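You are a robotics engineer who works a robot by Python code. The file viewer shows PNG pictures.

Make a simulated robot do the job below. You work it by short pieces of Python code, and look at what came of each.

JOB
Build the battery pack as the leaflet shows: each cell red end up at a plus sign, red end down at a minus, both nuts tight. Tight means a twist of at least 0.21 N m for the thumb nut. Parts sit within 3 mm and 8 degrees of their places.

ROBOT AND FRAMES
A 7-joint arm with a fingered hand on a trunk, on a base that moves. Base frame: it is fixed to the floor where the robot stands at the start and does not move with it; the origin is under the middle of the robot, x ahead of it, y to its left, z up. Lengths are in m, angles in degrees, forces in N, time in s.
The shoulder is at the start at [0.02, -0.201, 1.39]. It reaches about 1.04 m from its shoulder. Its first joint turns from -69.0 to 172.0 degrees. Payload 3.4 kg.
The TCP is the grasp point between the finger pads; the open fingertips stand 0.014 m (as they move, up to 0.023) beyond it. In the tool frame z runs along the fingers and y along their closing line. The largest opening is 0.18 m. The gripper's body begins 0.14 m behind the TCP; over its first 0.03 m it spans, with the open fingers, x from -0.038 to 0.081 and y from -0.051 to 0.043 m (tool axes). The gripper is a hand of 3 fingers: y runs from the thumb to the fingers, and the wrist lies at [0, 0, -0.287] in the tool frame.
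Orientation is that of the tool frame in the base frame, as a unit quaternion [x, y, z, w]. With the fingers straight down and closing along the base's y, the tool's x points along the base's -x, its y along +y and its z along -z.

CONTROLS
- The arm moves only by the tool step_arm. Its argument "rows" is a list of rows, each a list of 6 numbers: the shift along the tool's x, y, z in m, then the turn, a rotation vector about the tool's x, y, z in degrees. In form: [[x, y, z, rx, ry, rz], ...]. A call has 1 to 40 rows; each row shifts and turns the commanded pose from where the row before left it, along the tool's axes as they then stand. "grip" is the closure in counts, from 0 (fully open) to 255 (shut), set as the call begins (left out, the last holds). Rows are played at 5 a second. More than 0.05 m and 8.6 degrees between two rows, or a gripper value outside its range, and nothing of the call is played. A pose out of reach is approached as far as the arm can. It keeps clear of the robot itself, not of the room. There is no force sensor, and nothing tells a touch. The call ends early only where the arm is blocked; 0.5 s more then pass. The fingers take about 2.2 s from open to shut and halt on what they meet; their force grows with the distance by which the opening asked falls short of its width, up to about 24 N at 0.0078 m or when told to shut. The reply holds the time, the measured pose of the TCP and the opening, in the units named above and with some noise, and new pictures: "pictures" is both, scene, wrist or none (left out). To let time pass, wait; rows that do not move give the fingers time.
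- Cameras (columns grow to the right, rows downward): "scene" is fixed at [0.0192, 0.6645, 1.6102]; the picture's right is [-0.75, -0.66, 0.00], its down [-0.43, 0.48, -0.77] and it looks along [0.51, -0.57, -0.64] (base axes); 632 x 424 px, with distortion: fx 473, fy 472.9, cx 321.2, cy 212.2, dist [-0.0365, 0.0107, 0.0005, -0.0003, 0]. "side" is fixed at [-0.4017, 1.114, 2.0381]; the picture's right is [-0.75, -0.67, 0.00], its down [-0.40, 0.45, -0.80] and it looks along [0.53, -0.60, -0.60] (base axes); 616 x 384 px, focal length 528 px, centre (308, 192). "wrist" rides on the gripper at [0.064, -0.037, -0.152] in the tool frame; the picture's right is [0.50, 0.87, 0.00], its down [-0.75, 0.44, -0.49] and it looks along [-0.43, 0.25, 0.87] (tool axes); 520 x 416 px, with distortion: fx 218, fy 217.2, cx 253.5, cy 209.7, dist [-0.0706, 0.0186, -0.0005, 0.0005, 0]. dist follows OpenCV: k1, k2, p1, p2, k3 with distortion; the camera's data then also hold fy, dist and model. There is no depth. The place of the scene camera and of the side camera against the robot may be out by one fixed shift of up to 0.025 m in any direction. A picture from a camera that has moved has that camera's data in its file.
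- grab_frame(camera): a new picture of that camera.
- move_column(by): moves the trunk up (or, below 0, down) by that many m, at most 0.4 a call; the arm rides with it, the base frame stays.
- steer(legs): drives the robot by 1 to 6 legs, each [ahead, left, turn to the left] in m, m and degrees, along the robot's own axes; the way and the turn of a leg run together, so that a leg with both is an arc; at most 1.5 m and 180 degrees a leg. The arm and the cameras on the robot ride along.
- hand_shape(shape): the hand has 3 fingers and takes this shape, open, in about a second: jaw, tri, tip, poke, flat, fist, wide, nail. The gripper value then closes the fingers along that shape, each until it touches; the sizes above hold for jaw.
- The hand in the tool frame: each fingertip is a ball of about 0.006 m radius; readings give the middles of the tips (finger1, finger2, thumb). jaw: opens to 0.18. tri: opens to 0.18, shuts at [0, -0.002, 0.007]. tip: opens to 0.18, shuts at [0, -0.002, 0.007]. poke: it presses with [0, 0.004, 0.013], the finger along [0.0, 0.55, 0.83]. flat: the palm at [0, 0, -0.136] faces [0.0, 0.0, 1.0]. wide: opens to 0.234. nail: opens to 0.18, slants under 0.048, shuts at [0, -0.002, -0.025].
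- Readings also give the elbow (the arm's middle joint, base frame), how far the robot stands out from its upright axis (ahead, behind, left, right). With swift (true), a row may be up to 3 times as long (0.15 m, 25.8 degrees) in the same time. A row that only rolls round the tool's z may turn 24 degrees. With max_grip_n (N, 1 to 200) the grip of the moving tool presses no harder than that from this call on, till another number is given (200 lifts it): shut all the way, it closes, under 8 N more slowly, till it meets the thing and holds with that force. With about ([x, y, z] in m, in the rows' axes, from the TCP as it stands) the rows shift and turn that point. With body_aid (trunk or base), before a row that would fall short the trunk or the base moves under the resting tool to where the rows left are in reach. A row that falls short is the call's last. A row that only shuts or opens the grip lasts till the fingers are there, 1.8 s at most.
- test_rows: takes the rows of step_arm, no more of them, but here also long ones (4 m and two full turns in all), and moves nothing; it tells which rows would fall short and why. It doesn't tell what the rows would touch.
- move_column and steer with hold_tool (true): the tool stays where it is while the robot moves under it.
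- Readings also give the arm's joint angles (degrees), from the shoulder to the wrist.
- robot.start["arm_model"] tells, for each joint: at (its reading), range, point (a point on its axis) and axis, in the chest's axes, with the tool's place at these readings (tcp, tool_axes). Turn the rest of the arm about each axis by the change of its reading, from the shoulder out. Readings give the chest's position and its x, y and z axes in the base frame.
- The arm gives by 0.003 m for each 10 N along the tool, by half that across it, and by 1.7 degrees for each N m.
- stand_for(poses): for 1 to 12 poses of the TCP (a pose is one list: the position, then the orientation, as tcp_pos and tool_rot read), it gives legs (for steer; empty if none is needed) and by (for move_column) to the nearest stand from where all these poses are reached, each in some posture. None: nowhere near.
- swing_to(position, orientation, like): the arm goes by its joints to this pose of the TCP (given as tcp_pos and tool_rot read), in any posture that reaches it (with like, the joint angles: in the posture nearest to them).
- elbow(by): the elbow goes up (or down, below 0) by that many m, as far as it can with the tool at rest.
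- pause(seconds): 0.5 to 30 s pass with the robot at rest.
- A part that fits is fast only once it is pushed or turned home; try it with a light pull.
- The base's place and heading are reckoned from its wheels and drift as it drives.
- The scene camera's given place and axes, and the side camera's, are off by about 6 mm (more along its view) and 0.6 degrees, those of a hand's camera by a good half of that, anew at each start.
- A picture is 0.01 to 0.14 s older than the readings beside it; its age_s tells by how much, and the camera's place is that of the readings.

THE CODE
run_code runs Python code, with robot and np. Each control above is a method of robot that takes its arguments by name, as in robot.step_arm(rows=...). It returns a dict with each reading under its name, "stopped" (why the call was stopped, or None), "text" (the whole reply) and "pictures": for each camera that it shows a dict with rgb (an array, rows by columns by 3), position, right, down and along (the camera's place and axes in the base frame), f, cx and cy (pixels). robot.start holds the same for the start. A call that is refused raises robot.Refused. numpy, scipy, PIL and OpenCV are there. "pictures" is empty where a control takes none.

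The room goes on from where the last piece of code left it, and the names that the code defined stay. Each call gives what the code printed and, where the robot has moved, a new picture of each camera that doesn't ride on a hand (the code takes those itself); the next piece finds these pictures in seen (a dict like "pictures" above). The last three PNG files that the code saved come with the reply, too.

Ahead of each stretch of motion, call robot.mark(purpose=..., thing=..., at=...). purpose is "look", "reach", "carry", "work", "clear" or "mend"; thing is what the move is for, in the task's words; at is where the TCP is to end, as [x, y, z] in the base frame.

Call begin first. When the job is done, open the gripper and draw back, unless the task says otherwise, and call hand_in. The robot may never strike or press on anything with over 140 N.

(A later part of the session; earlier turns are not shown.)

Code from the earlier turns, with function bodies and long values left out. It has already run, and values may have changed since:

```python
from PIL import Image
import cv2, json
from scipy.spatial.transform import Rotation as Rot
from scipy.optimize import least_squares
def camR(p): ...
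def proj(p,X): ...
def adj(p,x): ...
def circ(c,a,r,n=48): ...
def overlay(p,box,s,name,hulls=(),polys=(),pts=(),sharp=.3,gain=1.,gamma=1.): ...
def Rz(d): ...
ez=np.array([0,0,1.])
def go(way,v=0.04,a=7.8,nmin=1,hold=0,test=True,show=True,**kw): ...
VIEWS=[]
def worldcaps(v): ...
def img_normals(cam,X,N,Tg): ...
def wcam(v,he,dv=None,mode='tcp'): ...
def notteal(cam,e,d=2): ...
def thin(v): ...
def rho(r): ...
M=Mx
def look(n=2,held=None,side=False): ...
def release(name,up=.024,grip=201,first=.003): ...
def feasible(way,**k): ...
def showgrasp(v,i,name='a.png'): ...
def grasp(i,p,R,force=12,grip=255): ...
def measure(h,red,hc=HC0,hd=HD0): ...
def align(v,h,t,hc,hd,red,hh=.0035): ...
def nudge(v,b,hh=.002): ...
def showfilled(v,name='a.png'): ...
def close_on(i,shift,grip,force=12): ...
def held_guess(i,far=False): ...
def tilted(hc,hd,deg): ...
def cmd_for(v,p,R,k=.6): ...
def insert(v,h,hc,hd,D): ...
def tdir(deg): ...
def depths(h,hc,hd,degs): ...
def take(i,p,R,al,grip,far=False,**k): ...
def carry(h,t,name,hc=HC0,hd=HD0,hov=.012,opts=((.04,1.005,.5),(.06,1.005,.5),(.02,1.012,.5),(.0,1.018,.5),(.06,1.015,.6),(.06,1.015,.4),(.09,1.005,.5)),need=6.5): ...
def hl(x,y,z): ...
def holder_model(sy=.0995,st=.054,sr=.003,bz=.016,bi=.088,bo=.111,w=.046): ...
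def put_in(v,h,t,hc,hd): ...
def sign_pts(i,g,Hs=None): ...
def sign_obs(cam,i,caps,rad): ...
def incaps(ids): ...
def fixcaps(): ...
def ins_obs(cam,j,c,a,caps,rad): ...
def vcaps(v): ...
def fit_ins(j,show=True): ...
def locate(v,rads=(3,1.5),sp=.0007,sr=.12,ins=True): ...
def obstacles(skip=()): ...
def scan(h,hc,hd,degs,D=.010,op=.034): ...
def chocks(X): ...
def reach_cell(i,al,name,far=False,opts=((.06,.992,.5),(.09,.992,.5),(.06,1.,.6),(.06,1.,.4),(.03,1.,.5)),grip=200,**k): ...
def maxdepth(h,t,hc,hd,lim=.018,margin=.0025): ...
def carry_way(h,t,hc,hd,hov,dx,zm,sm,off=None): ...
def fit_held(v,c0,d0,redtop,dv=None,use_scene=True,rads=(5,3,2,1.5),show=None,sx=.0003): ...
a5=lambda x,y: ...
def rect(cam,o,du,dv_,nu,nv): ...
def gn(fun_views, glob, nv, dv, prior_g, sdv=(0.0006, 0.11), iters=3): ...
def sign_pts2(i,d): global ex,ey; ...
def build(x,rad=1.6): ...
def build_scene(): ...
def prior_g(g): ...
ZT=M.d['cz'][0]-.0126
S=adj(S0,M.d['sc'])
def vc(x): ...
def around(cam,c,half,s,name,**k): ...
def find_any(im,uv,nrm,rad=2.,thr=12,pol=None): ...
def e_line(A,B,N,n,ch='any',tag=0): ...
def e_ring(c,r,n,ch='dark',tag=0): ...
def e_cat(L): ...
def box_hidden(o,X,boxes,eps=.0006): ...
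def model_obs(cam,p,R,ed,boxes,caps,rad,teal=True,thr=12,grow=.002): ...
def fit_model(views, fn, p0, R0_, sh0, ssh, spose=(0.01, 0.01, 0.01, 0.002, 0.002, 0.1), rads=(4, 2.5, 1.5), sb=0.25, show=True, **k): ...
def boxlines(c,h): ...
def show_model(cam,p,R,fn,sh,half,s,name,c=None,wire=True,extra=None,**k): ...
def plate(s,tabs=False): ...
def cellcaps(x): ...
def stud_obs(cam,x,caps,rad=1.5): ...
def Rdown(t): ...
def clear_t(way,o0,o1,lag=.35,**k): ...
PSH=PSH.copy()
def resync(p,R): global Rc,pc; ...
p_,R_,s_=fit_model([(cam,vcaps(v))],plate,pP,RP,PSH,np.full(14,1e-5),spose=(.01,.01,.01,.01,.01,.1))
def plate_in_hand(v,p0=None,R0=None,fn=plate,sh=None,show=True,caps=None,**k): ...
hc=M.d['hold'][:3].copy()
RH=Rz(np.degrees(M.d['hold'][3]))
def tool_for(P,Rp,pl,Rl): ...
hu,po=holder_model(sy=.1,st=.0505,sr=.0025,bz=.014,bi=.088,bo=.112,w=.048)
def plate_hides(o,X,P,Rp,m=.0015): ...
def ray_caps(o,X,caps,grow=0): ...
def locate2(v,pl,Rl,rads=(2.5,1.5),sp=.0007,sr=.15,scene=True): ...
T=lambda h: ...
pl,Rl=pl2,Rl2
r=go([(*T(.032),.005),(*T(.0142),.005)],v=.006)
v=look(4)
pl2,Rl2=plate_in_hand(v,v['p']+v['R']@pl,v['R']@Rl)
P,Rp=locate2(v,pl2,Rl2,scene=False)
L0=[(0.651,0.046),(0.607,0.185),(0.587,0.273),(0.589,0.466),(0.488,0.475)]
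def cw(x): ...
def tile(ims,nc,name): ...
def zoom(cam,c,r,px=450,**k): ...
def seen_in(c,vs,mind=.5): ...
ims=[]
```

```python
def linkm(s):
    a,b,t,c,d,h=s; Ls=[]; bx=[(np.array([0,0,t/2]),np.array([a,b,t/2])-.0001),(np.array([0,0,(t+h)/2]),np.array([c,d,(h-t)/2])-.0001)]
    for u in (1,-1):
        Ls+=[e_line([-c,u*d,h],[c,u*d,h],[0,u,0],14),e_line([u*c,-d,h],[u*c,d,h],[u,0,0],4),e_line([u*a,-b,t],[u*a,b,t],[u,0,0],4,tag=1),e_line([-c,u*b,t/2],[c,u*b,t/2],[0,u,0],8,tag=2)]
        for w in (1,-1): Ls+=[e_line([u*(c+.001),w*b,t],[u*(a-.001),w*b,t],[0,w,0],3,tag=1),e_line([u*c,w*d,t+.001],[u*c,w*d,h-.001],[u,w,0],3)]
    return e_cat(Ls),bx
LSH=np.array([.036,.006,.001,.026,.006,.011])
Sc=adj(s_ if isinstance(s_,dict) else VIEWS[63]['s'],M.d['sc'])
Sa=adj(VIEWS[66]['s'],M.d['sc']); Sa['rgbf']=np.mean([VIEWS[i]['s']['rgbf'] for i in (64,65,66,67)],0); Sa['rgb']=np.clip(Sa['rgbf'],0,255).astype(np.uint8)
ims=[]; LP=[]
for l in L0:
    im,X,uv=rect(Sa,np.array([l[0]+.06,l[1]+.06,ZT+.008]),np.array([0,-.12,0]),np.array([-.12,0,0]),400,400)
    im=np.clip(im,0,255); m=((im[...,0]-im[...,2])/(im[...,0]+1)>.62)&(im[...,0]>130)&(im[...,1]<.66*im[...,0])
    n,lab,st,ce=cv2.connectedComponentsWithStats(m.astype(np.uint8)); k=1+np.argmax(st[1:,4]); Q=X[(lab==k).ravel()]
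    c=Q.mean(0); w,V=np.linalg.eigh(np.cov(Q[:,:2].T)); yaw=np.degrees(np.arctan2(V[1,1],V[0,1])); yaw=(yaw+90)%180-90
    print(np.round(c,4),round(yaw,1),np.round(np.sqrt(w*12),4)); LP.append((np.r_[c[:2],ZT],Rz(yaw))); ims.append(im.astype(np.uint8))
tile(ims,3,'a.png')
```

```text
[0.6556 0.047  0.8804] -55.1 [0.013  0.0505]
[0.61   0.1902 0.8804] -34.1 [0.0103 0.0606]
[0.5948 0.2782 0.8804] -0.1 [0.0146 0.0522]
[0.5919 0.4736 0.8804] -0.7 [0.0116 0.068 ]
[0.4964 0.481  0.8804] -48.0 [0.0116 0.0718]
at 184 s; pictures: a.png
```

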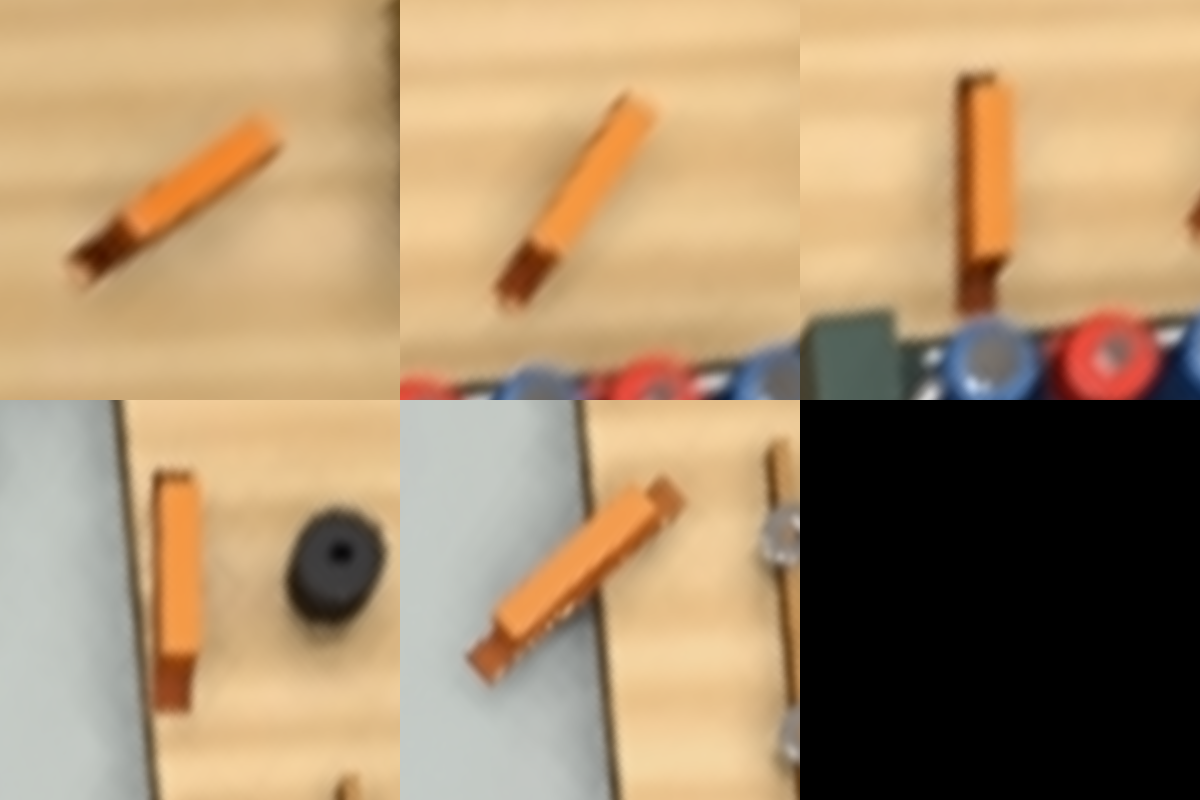

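```python
def vset(c,n=14,vs=None):
    ids=[i for D,i in seen_in(c,VIEWS,.55) if i<68 and (vs is None or i in vs)][:n]
    return ids,[(cw(VIEWS[i]),worldcaps(VIEWS[i])+[x for x in VIEWS[i]['extra']]+fixcaps()) for i in ids]
print([i for i,x in enumerate(VIEWS) if 'dv' not in x])
res={}
for k in (1,2):
    ids,vs=vset(LP[k][0]+ez*.005,16); print(k,ids)
    p_,R_,s_=fit_model(vs+[(Sa,[])],linkm,LP[k][0],LP[k][1],LSH,np.array([.003,.002,.0007,.003,.002,.003]),spose=(.01,.01,.002,.01,.01,.1),rads=(4,3,2,1.5,1.2))
    res[k]=(p_,R_,s_,ids)
ims=[]
for k in (1,2):
    p_,R_,s_,ids=res[k]
    for i in ids[:12:4]:
        im=show_model(cw(VIEWS[i]),p_,R_,linkm,s_,55,4,'tmp.jpg'); ims.append(im)
tile(ims,3,'a.png')
```

```text
[3, 64, 65, 66, 67]
1 [62, 38, 61, 63, 44, 37, 39, 36, 60, 43, 45, 42, 7, 8, 6, 26]
n [54, 36, 55, 56, 70, 38, 41, 41, 57, 69, 69, 66, 66, 66, 67, 37, 60] cost 328 p [0.6126 0.1883 0.8716] yaw -33.73 tilt [-0.57  0.09] sd [0.03 0.03 0.48 3.02 2.6  0.76] b [ 0.03  0.55 -0.02  0.  ]
shape [36.09  5.57  2.22 25.71  5.83 11.57] +- [0.08 0.08 0.49 0.03 0.02 0.49]
2 [62, 38, 61, 37, 63, 39, 36, 60, 44, 45, 7, 8, 50, 20, 56, 26]
n [68, 71, 68, 67, 65, 69, 70, 69, 48, 40, 33, 32, 35, 34, 49, 43, 71] cost 304 p [0.5944 0.276  0.871 ] yaw 0.01 tilt [-0.13  0.72] sd [0.03 0.06 0.49 5.49 2.18 1.22] b [0.34 0.65 0.27 0.21]
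shape [35.87  5.37  2.42 25.9   5.85 11.92] +- [0.08 0.09 0.48 0.03 0.02 0.49]
at 184 s; pictures: a.png
```

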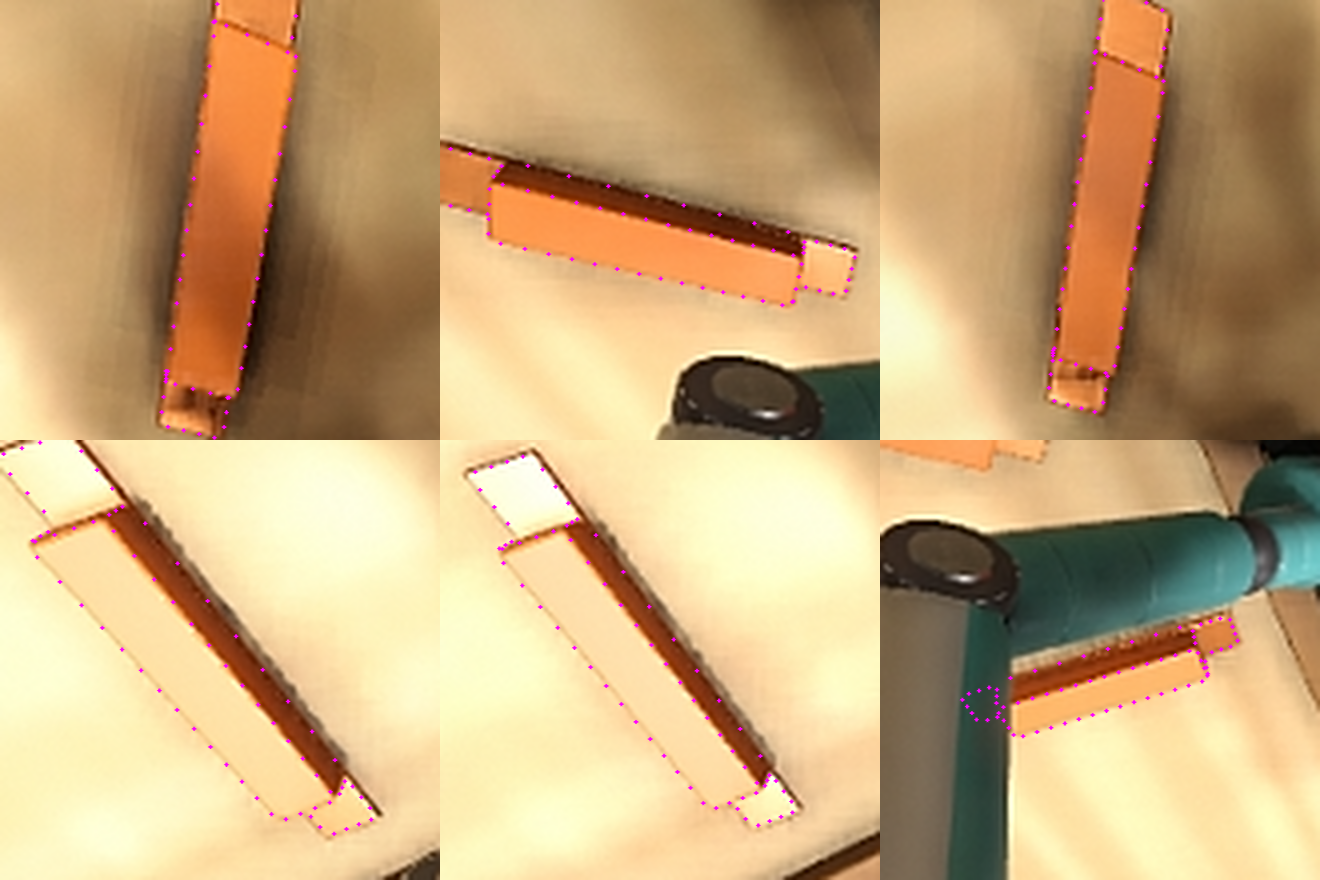

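```python
LSH=np.array([.036,.0057,.0011,.0258,.00585,.0107])
LK={}
for k in range(5):
    ids,vs=vset(LP[k][0]+ez*.005,14)
    p0,R0_=(res[k][0]*[1,1,0]+ez*ZT,Rz(np.degrees(np.arctan2(res[k][1][1,0],res[k][1][0,0])))) if k in res else LP[k]
    p_,R_,s_=fit_model(vs+[(Sa,[])],linkm,p0,R0_,LSH,np.full(6,1e-5),spose=(.01,.01,.003,.1 if k>2 else .005,.1 if k>2 else .005,.1),rads=(3,2,1.5,1.2))
    LK[k]=(p_,R_,ids)
ims=[]
for k in (0,3,4):
    p_,R_,ids=LK[k]
    for cam in [cw(VIEWS[i]) for i in ids[:6:3]]+[Sa]:
        im=show_model(cam,p_,R_,linkm,LSH,30,7,'tmp.jpg'); ims.append(im)
tile(ims,3,'a.png')
W0=[(0.505,0.418,.878),(0.446,0.411,.878),(0.597,0.426,.88),(0.68,0.509,.877)]
ims=[]
for w in W0:
    sv=seen_in(w,VIEWS,.55); print(w,[(float(a),b) for a,b in sv[:8]])
    for cam in [cw(VIEWS[i]) for D,i in sv[:6:2]]+[Sa]: ims.append(zoom(cam,w,.025,330))
tile(ims,4,'b.png')
```

```text
Traceback (most recent call last):
  File "code101", line 20, in seen_in
    if ray_caps(cam['position'],np.array([c]),worldcaps(x),.004)[0]: continue
                                              ~~~~~~~~~^^^
  File "code24", line 33, in worldcaps
    C=[(v['p']+v['R']@a,v['p']+v['R']@b,r) for a,b,r in handcaps(v['tips'])]
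                                                        ~~~~~~~~^^^^^^^^^^^
  File "code24", line 20, in handcaps
    J,pd=finger(np.array(tips[i]),i)
         ~~~~~~^^^^^^^^^^^^^^^^^^^^^
  File "code24", line 15, in finger
    J=np.array([e*a+ez*b for a,b in P]); d=(J[3]-J[2])/LK[2]; back=e*np.cos(an[2])-ez*np.sin(an[2])
                                            ~^^^
IndexError: index 3 is out of bounds for axis 0 with size 1
at 184 s; pictures: none, as the robot has not moved
```

```python
import linecache
LK=[.0695,.050,.0394]
LINK={}
for k in range(5):
    ids,vs=vset(LP[k][0]+ez*.005,14)
    p0,R0_=(res[k][0]*[1,1,0]+ez*ZT,Rz(np.degrees(np.arctan2(res[k][1][1,0],res[k][1][0,0])))) if k in res else LP[k]
    p_,R_,s_=fit_model(vs+[(Sa,[])],linkm,p0,R0_,LSH,np.full(6,1e-5),spose=(.01,.01,.003,.1 if k>2 else .005,.1 if k>2 else .005,.1),rads=(3,2,1.5,1.2))
    LINK[k]=(p_,R_,ids)
ims=[]
for k in (0,3,4):
    p_,R_,ids=LINK[k]
    for cam in [cw(VIEWS[i]) for i in ids[:6:3]]+[Sa]:
        im=show_model(cam,p_,R_,linkm,LSH,30,7,'tmp.jpg'); ims.append(im)
tile(ims,3,'a.png')
WN0=[(0.505,0.418,.878),(0.446,0.411,.878),(0.597,0.426,.88),(0.68,0.509,.877)]
ims=[]
for w in WN0:
    sv=seen_in(w,VIEWS,.55); print(w,[(float(a),b) for a,b in sv[:8]])
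    for cam in [cw(VIEWS[i]) for D_1,i in sv[:6:2]]+[Sa]: ims.append(zoom(cam,w,.025,330))
tile(ims,4,'b.png')
```

```text
n [66, 65, 47, 64, 64, 50, 64, 55, 62, 68, 56, 65, 68, 63, 65] cost 432 p [0.6581 0.0469 0.8722] yaw -54.73 tilt [0.17 0.27] sd [0.06 0.06 0.05 2.47 3.18 1.82] b [0.5  0.23 0.06 0.21]
n [61, 41, 64, 55, 70, 44, 46, 47, 58, 68, 68, 65, 66, 66, 69] cost 352 p [0.6125 0.1883 0.8726] yaw -33.70 tilt [-0.35  0.07] sd [0.03 0.02 0.05 2.37 2.21 0.76] b [-0.05  0.38 -0.01  0.11]
n [68, 71, 67, 67, 66, 69, 69, 68, 47, 40, 39, 35, 37, 34, 71] cost 309 p [0.5944 0.2761 0.8723] yaw 0.01 tilt [-0.12  0.27] sd [0.02 0.04 0.07 3.03 2.22 1.23] b [0.05 0.61 0.19 0.2 ]
n [71, 71, 68, 72, 71, 67, 67, 68, 73, 56, 72, 68, 72, 59, 69] cost 246 p [0.5962 0.472  0.872 ] yaw 0.24 tilt [-0.11  0.25] sd [0.05 0.08 0.05 4.48 1.71 2.53] b [0.44 0.25 0.13 0.15]
n [69, 68, 69, 70, 72, 69, 70, 69, 70, 69, 68, 69, 69, 63, 66] cost 350 p [0.4998 0.4796 0.8696] yaw -52.36 tilt [-2.56 16.07] sd [0.06 0.09 0.07 2.51 2.93 2.64] b [ 0.41  0.39  0.34 -0.11]
(0.505, 0.418, 0.878) [(0.269, 7), (0.284, 8), (0.286, 6), (0.287, 32), (0.296, 31), (0.301, 33), (0.301, 50), (0.303, 30)]
(0.446, 0.411, 0.878) [(0.245, 7), (0.249, 32), (0.259, 31), (0.261, 8), (0.263, 6), (0.265, 33), (0.268, 30), (0.27, 50)]
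(0.597, 0.426, 0.88) [(0.298, 38), (0.309, 37), (0.311, 39), (0.314, 36), (0.336, 6), (0.358, 44), (0.36, 5), (0.365, 43)]
(0.68, 0.509, 0.877) [(0.428, 7), (0.438, 6), (0.443, 69), (0.45, 44), (0.455, 43), (0.459, 45), (0.46, 5), (0.46, 42)]
at 184 s; pictures: a.png, b.png
```

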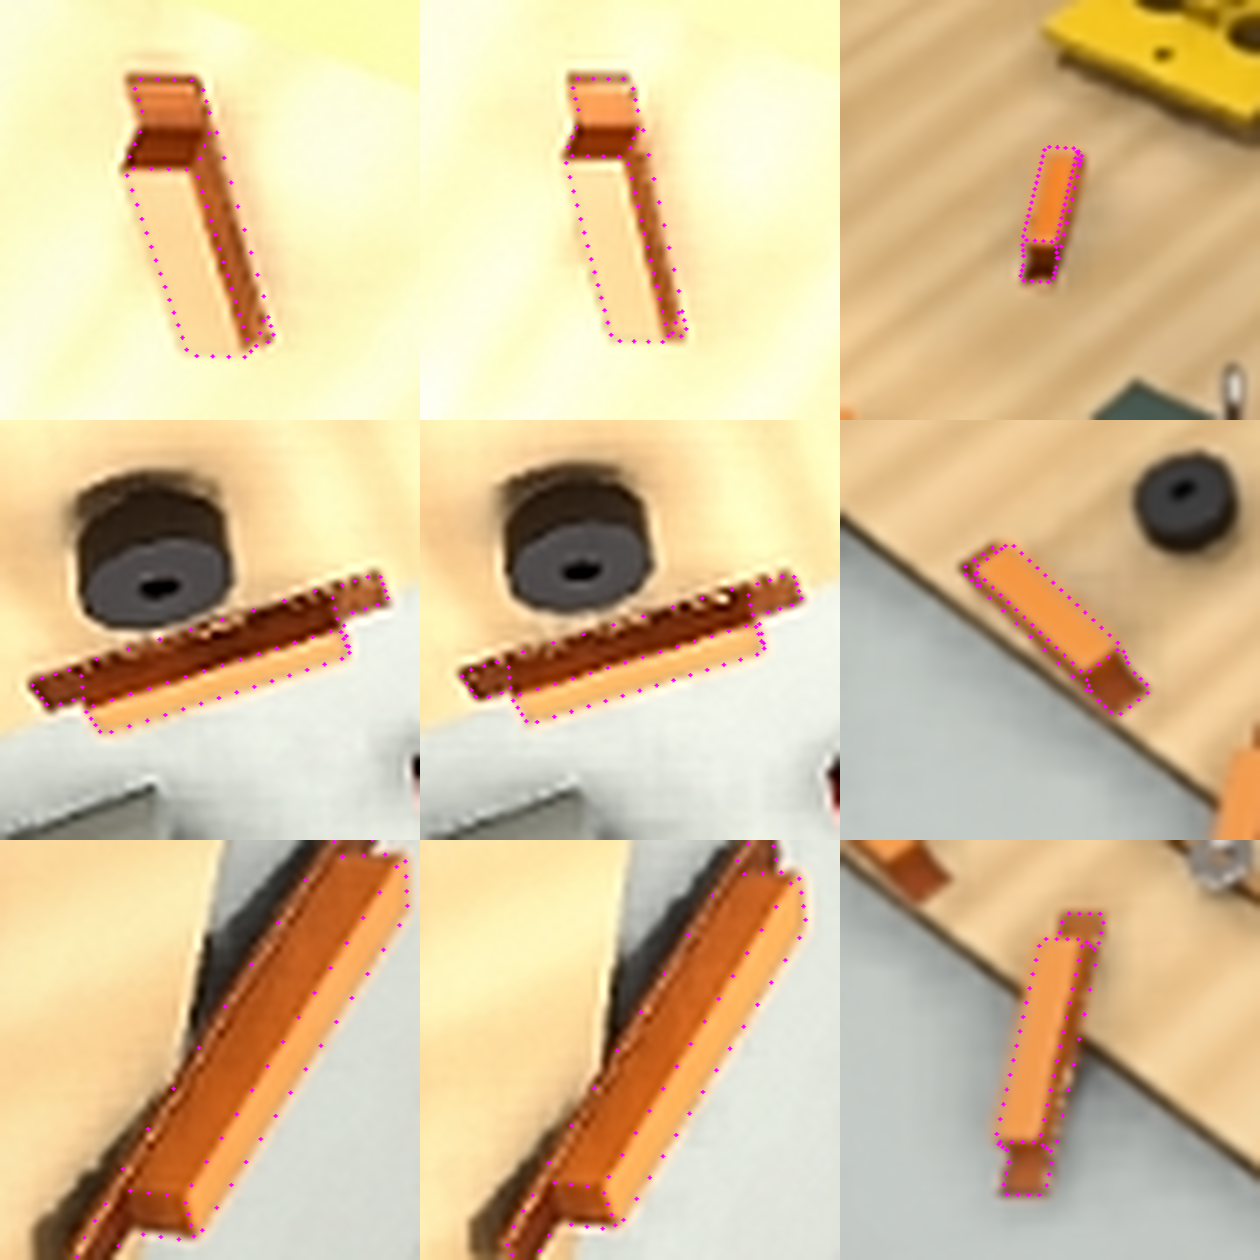

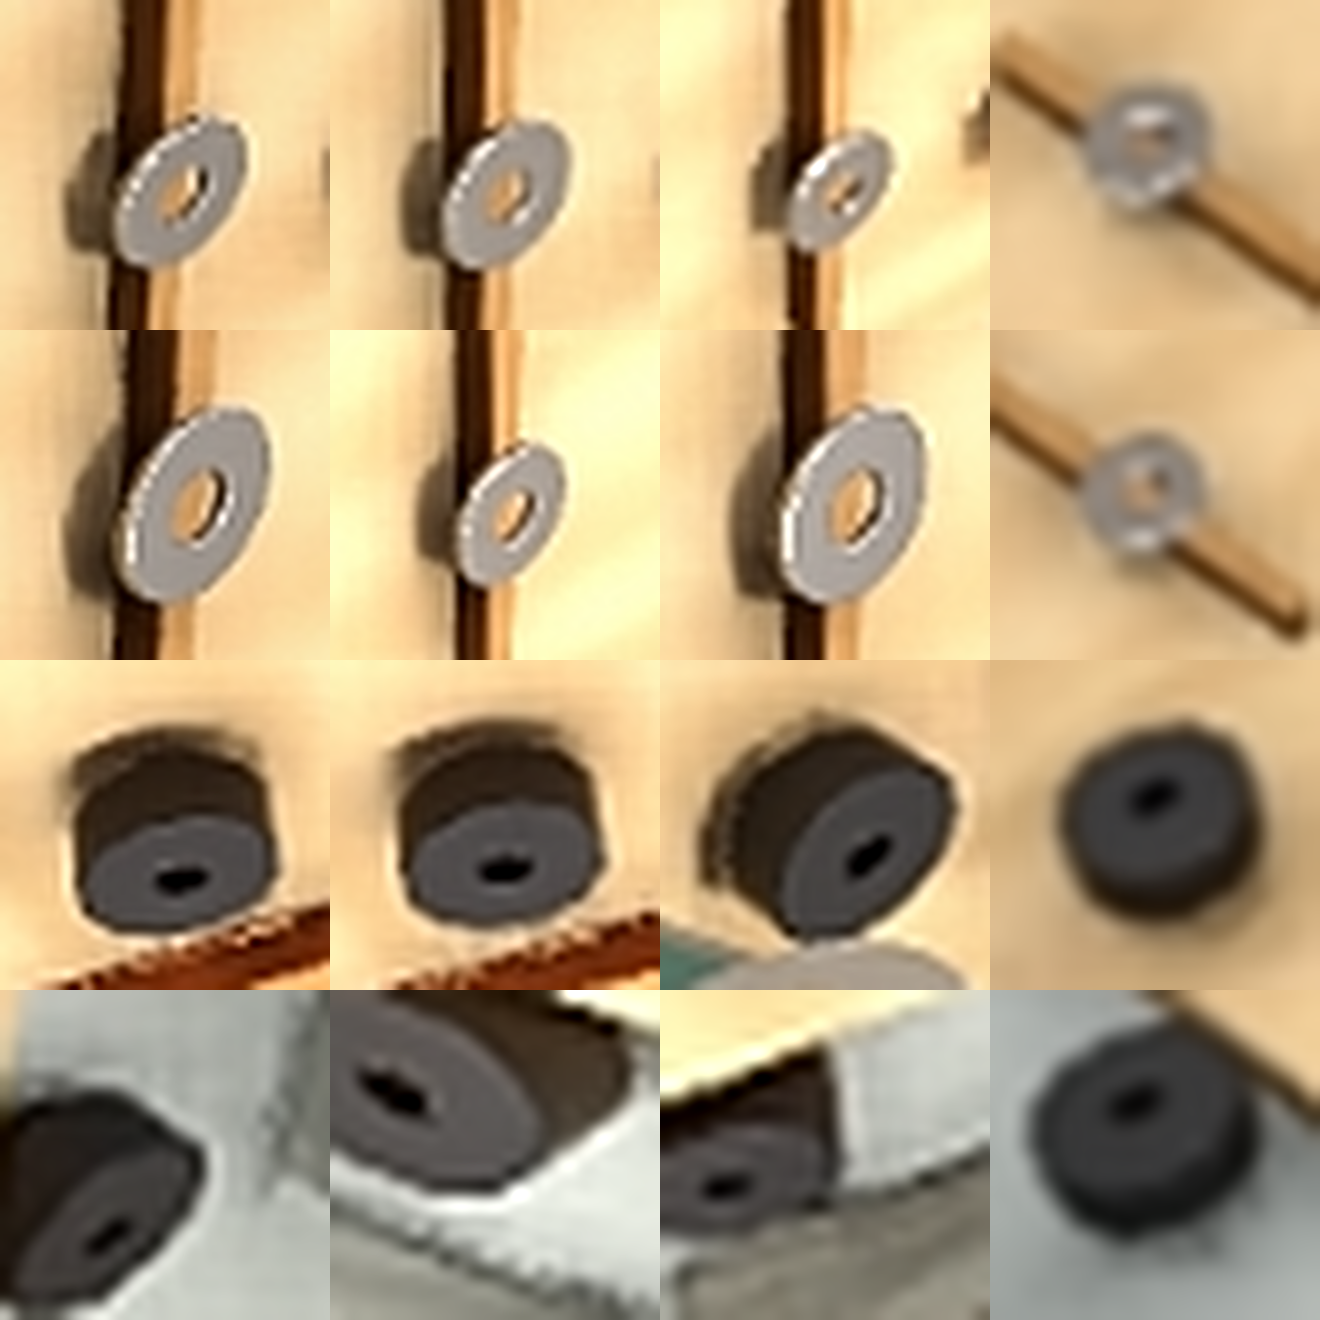

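```python
def disc_fn(cam_o=None):
    pass
def fit_disc(views,c0,R0_,sh0,ssh,spose=(.01,.01,.01,.003,.003),rads=(3,2,1.5),show=True,hole=True,thr=10,side=True,sb=.25):
    # c0: centre of the top face; shape: r, h, hole r
    x=np.r_[np.zeros(5),sh0,0,0]; un=lambda x:(c0+x[:3],Rot.from_rotvec(R0_@np.r_[x[3:5],0]).as_matrix()@R0_)
    def pts(x,sp):
        c,R=un(x); k,th,f=sp; r=np.where(k==2,x[7],x[5]); U=np.c_[np.cos(th),np.sin(th),0*th]
        return c+(r[:,None]*U-np.outer(f*x[6],ez))@R.T,U@R.T
    for rad in rads:
        OB=[]; c,R=un(x)
        for cam,caps in views:
            o=R.T@(cam['position']-c); t0=np.arctan2(o[1],o[0]); dr=np.hypot(o[0],o[1]); px=cam['f']/np.linalg.norm(o); th=np.linspace(0,2*np.pi,32,endpoint=False); sp=[(0,t,0) for t in th]
            if dr>x[5]*1.05:
                dt=np.arccos(x[5]/dr); wpx=x[6]*px*dr/np.linalg.norm(o)
                if wpx<2.5: sp=[s for s in sp if np.cos(s[1]-t0)<np.cos(dt)+.2]
                sp+=[(1,t0+u*dt,1) for u in np.linspace(-.85,.85,12)]
                if side and wpx>4: sp+=[(3,t0+u*dt,f) for u in (1,-1) for f in (.3,.5,.7)]
            if hole and x[7]*px*abs(o[2])/np.linalg.norm(o)>1.2: sp+=[(2,t,0) for t in th[::3]]
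            sp=tuple(np.array(q) for q in zip(*sp)); X,N=pts(x,sp); Tg=np.where((sp[0]==3)[:,None],R[:,2],np.cross(R[:,2],N))
            cc=(X-cam['position'])@camR(cam).T
            if (cc[:,2]<.02).any() or (np.hypot(cc[:,0],cc[:,1])>1.6*cc[:,2]).any(): continue
            uv,nr=img_normals(cam,X,N,Tg); e,g,_=find_any(cam['rgbf'],uv,nr,min(rad,max(1.2,x[5]*px*.3)),thr); g&=~ray_caps(cam['position'],X,caps,.001)&notteal(cam,e,2)
            if g.sum()>4: OB.append((cam,tuple(q[g] for q in sp),e[g],nr[g]))
        def rs(x):
            return np.concatenate([rho((((proj(cam,pts(x,sp)[0])-e)*n).sum(1)+np.where(sp[0]==2,x[9],x[8]))/.35) for cam,sp,e,n in OB]+[x[:5]/spose,(x[5:8]-sh0)/ssh,x[8:]/sb])
        o=least_squares(rs,x,x_scale='jac',max_nfev=15); x=o.x
    sd=np.sqrt(np.diag(np.linalg.inv(o.jac.T@o.jac))); c,R=un(x); fit_disc.OB=OB
    if show: print('n',[len(q[2]) for q in OB],'cost %.0f'%o.cost,'c',np.round(c,4),'tilt',np.round(np.degrees(R[:2,2]),1),'shape',np.round(x[5:8]*1e3,2),'sd',np.round(sd[:8]*1e3,2),'b',np.round(x[8:],2))
    return c,R,x[5:8]
def disc_polys(c,R,s): return [circ(c,R[:,2],s[0]),circ(c-R[:,2]*s[1],R[:,2],s[0]),circ(c,R[:,2],s[2])]
DISC={}; ims=[]
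for k,(c0,sh0) in enumerate([((0.505,0.418,.880),(.009,.002,.0035)),((0.446,0.411,.880),(.009,.002,.0035)),((0.597,0.426,.886),(.015,.014,.003)),((0.687,0.509,.879),(.015,.014,.003))]):
    ids,vs=vset(np.array(c0),14)
    c,R,s=fit_disc(vs+[(Sa,[])],np.array(c0),np.eye(3),np.array(sh0),np.array([.002,.001 if k<2 else .004,.001]),rads=(4,3,3,2,1.5))
    DISC[k]=(c,R,s,ids)
    for cam in [cw(VIEWS[i]) for i in ids[:6:2]]+[Sa]: ims.append(zoom(cam,c,.028,330,polys=disc_polys(c,R,s)))
tile(ims,4,'a.png')
tile([zoom(Sa,[.857,-.12,.89],.16,650),zoom(adj(VIEWS[70]['s'],M.d['sc']),[.857,-.12,.89],.16,650),cv2.resize(VIEWS[65]['w']['rgb'],(812,650))[:,:650],zoom(S,[.857,-.12,.89],.16,650)],2,'b.png')
```

```text
n [40, 42, 42, 29, 30, 30, 30, 31, 31, 30, 30, 30, 30, 30, 30] cost 125 c [0.5073 0.4176 0.8811] tilt [-0.  0.] shape [8.88 0.95 2.41] sd [0.09 0.11 0.13 2.87 2.87 0.11 0.15 0.26] b [0.05 0.14]
n [41, 39, 41, 41, 41, 38, 40, 41, 41, 41, 42, 30, 41, 30, 38] cost 177 c [0.4474 0.412  0.8811] tilt [ 0.  -0.1] shape [8.7 0.7 2.9] sd [0.05 0.09 0.1  2.84 2.82 0.08 0.11 0.13] b [0.24 0.04]
n [60, 60, 60, 59, 48, 49, 50, 49, 50, 48, 49, 48, 50, 49, 48] cost 290 c [0.5966 0.426  0.8877] tilt [-0.1  0.1] shape [13.41 15.71  3.07] sd [0.05 0.09 0.07 2.66 2.55 0.11 0.09 0.31] b [ 0.08 -0.01]
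n [32, 16, 34, 27, 30, 31, 33, 33, 33, 33, 33, 32, 34, 30, 22] cost 334 c [0.6889 0.5079 0.876 ] tilt [0.1 0.3] shape [19.25  7.1   3.  ] sd [0.18 0.21 0.12 2.72 2.72 0.18 0.14 1.  ] b [-1.01  0.  ]
at 184 s; pictures: a.png, b.png
```

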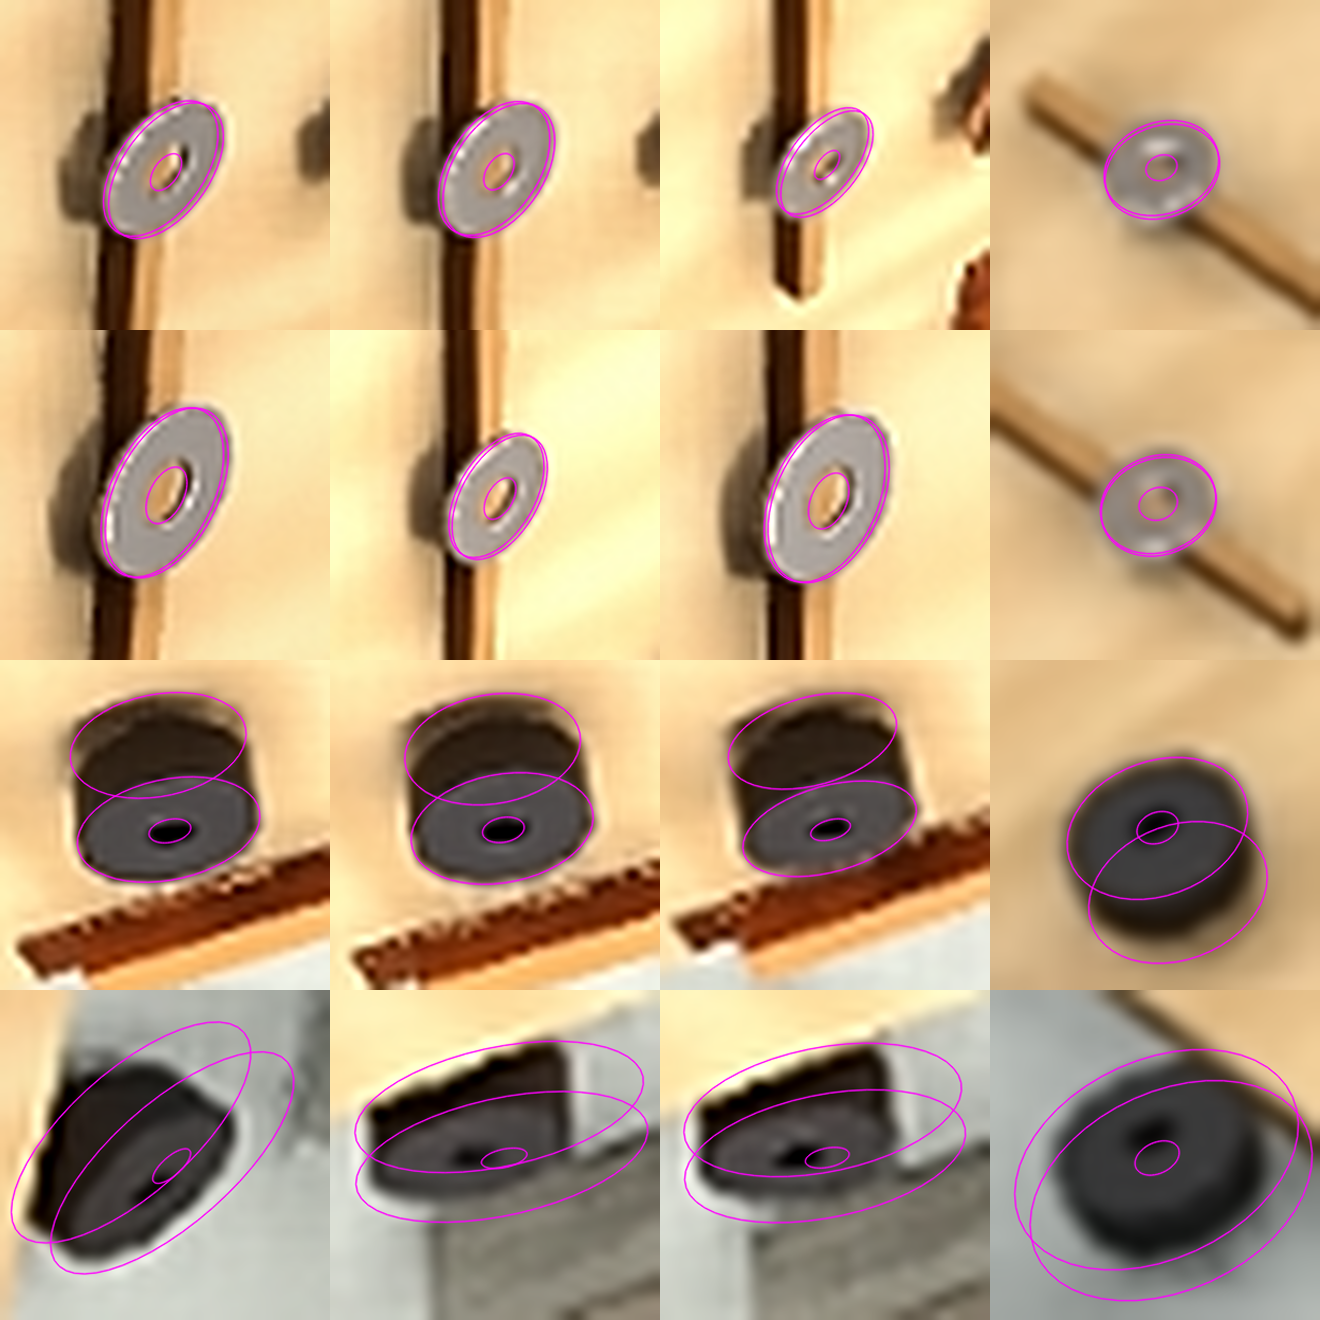

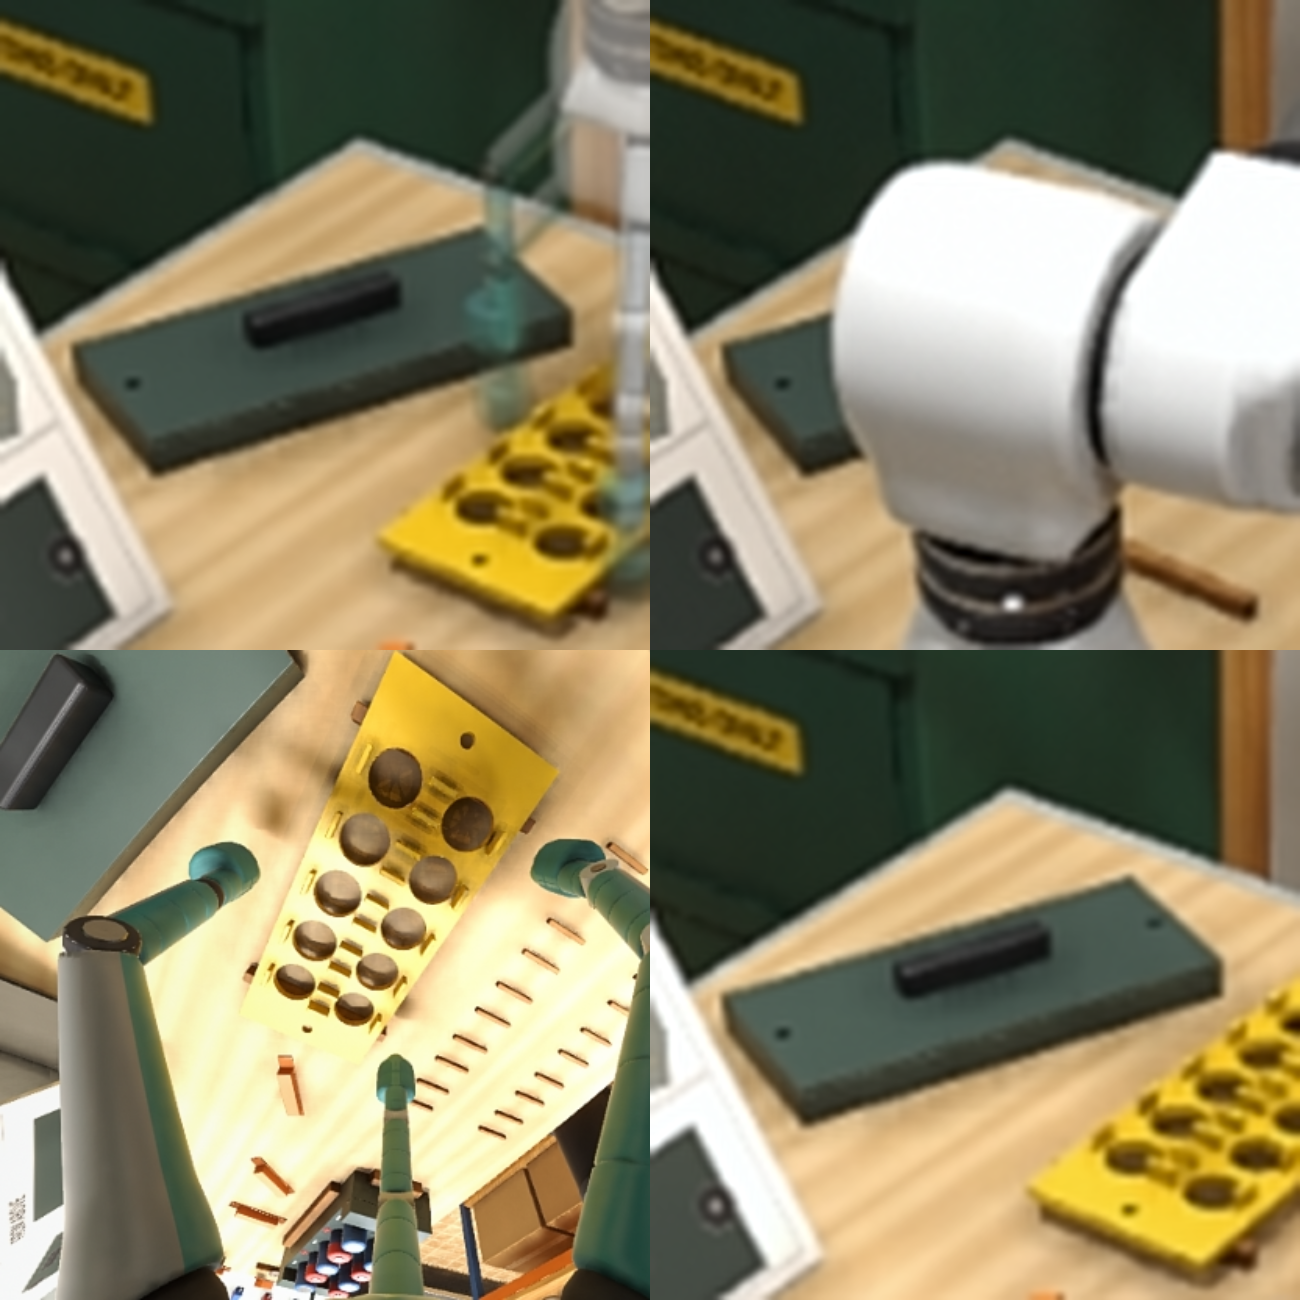

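```python
ims=[]
for k,c0 in ((2,(0.5966,0.426,.8877)),(3,(0.6865,0.506,.8795))):
    ids,vs=vset(np.array(c0),14)
    c,R,s=fit_disc(vs+[(Sa,[])],np.array(c0),np.eye(3),np.array([.0135,.012,.003]),np.array([.0002,.001 if k==2 else .0003,.001]),rads=(2.5,2,1.5,1.2))
    DISC[k]=(c,R,s,ids)
    for cam in [cw(VIEWS[i]) for i in ids[:6:2]]+[Sa]: ims.append(zoom(cam,c,.028,330,polys=disc_polys(c,R,s)))
tile(ims,4,'a.png')
def lidm(s):
    a,b,h,c,d,g,rs_,sy=s; Ls=[]; bx=[(np.array([0,0,-h/2]),np.array([a,b,h/2])-.0002),(np.array([0,0,g/2]),np.array([c,d,g/2])-.0002)]
    for u in (1,-1):
        for z in (0,-h): Ls+=[e_line([u*a,-b,z],[u*a,b,z],[u,0,0],40,tag=int(z<0)),e_line([-a,u*b,z],[a,u*b,z],[0,u,0],18,tag=int(z<0))]
        for z in (0,g): Ls+=[e_line([u*c,-d,z],[u*c,d,z],[u,0,0],14),e_line([-c,u*d,z],[c,u*d,z],[0,u,0],4)]
        for w in (1,-1): Ls+=[e_line([u*a,w*b,-h],[u*a,w*b,0],[u,w,0],4),e_line([u*c,w*d,0],[u*c,w*d,g],[u,w,0],3)]
        Ls.append(e_ring([0,u*sy,0],rs_,12,ch='any',tag=2))
    return e_cat(Ls),bx
DSH=np.array([.0478,.1125,.018,.007,.035,.014,.0035,.1])
Sl=adj(S,M.d['sc']) if np.linalg.norm(np.array(S['position'])-[0.0192,0.6644,1.6102])<5e-4 else S
pD=np.array([.859,-.118,.891]); RD=Rz(-17.8)
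tile([show_model(Sl,pD,RD,lidm,DSH,55,6,'tmp.jpg'),show_model(cw(VIEWS[65]),pD,RD,lidm,DSH,220,3,'tmp.jpg')],2,'b.png')
print(seen_in(pD,VIEWS,.4))
```

```text
n [61, 61, 61, 61, 50, 50, 50, 50, 50, 49, 50, 50, 50, 50, 44] cost 269 c [0.5965 0.426  0.8877] tilt [-0.2  0. ] shape [13.28 10.78  3.13] sd [0.05 0.08 0.07 2.63 2.57 0.09 0.09 0.31] b [ 0.14 -0.03]
n [50, 49, 48, 50, 50, 48, 50, 50, 50, 50, 50, 49, 47, 50, 44] cost 397 c [0.6925 0.5062 0.8756] tilt [-0.1  0.1] shape [13.64  9.97  3.  ] sd [0.11 0.13 0.08 2.67 2.71 0.1  0.12 1.  ] b [-0.03  0.  ]
[(np.float64(0.255), 64), (np.float64(0.255), 65), (np.float64(0.402), 16), (np.float64(0.409), 17), (np.float64(0.412), 15), (np.float64(0.438), 41), (np.float64(0.449), 47), (np.float64(0.45), 40), (np.float64(0.461), 46), (np.float64(0.464), 59), (np.float64(0.477), 58), (np.float64(0.52), 35), (np.float64(0.524), 2), (np.float64(0.525), 3), (np.float64(0.528), 4), (np.float64(0.531), 53), (np.float64(0.532), 34), (np.float64(0.541), 52), (np.float64(0.551), 9), (np.float64(0.57), 1)]
at 184 s; pictures: a.png, b.png
```

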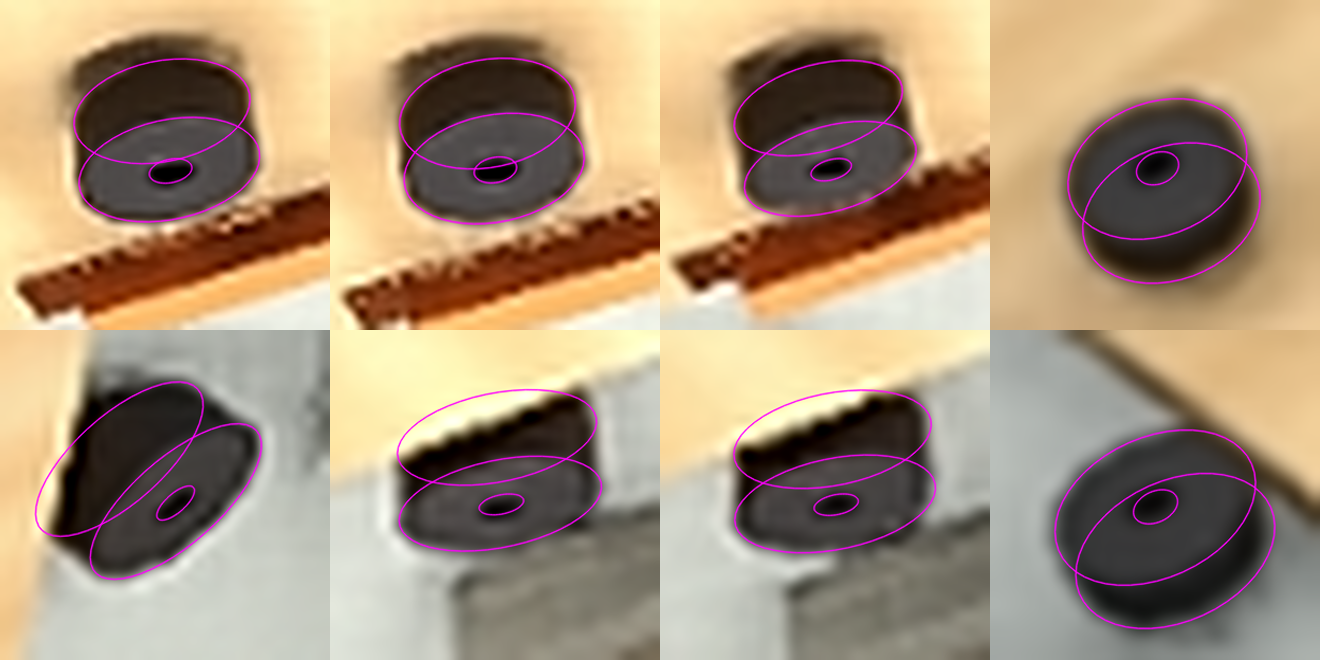

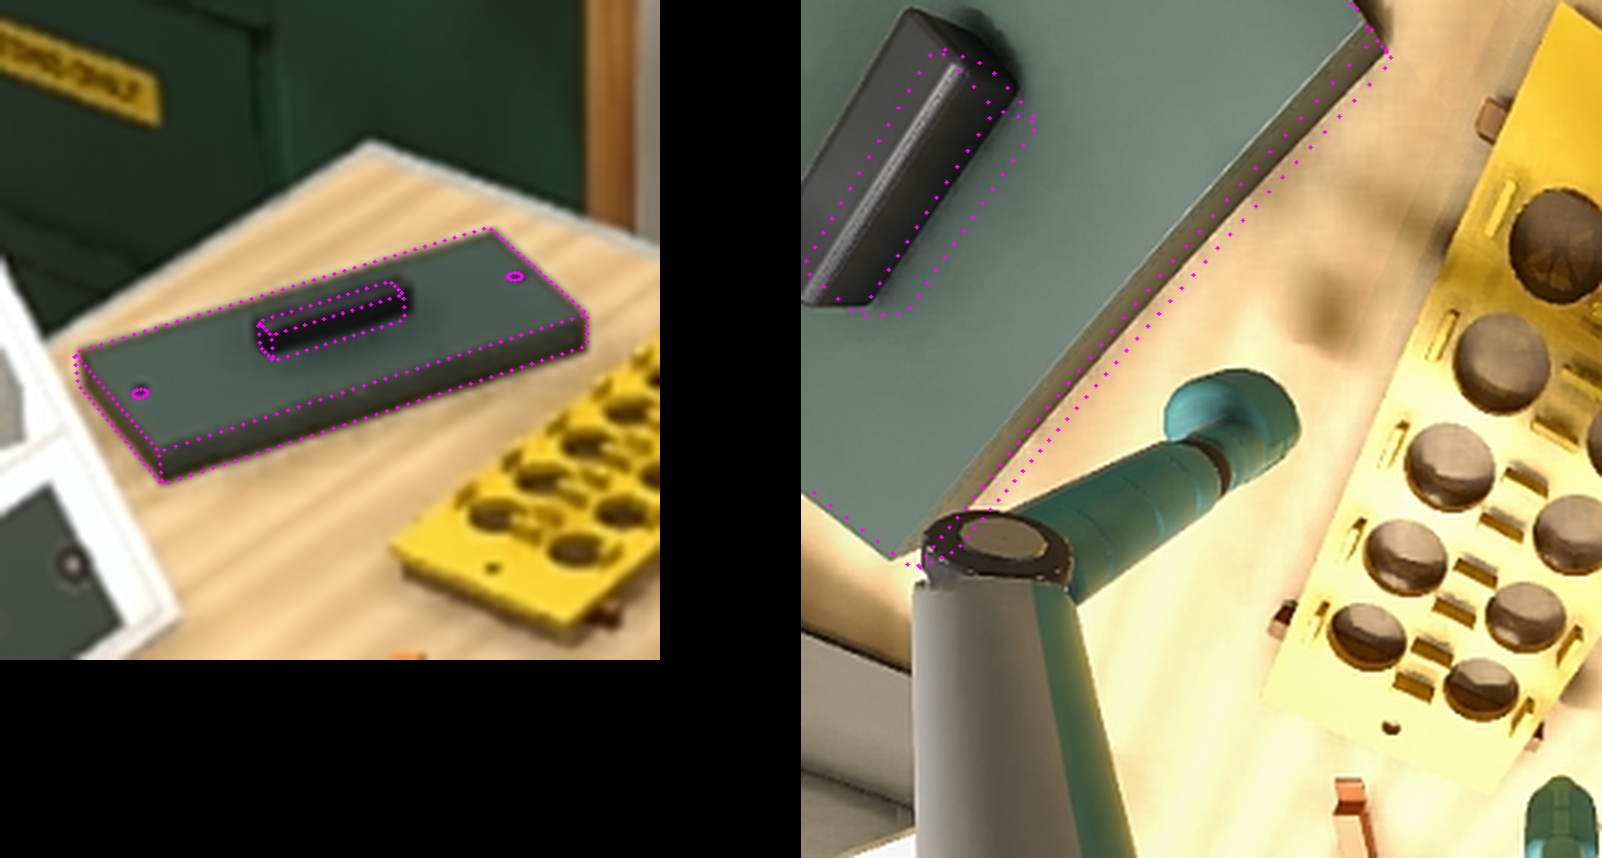

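```python
ids=[64,16,17,15,41,47,40,46,59,58,35,2,4,53,34]
vs=[(cw(VIEWS[i]),worldcaps(VIEWS[i])+VIEWS[i]['extra']) for i in ids]
pD,RD,DSH2=fit_model(vs+[(Sl,[])],lidm,np.array([.8645,-.1205,.892]),Rz(-18.3),np.array([.0478,.1125,.019,.008,.036,.015,.0035,.1]),np.array([.001,.001,.003,.003,.003,.003,.001,1e-5]),spose=(.01,.01,.01,.002,.002,.1),rads=(7,6,4,3,2,1.5),teal=False,thr=8)
tile([show_model(Sl,pD,RD,lidm,DSH2,55,6,'tmp.jpg'),show_model(cw(VIEWS[65]),pD,RD,lidm,DSH2,220,3,'tmp.jpg')]+[show_model(cw(VIEWS[i]),pD,RD,lidm,DSH2,80,4,'tmp.jpg') for i in (16,41)],2,'b.png')
```

```text
n [98, 185, 200, 198, 169, 237, 186, 250, 198, 203, 174, 239, 250, 244, 188, 260] cost 1730 p [ 0.861  -0.1193  0.8936] yaw -18.65 tilt [-0.6   0.06] sd [0.1  0.04 0.03 0.4  0.63 0.57] b [ 0.2   0.11  0.95 -0.54]
shape [ 45.98 112.32  20.99   1.69  41.48  14.45   3.38 100.  ] +- [0.08 0.07 0.14 0.07 0.07 0.04 0.2  0.01]
at 184 s; pictures: b.png
```

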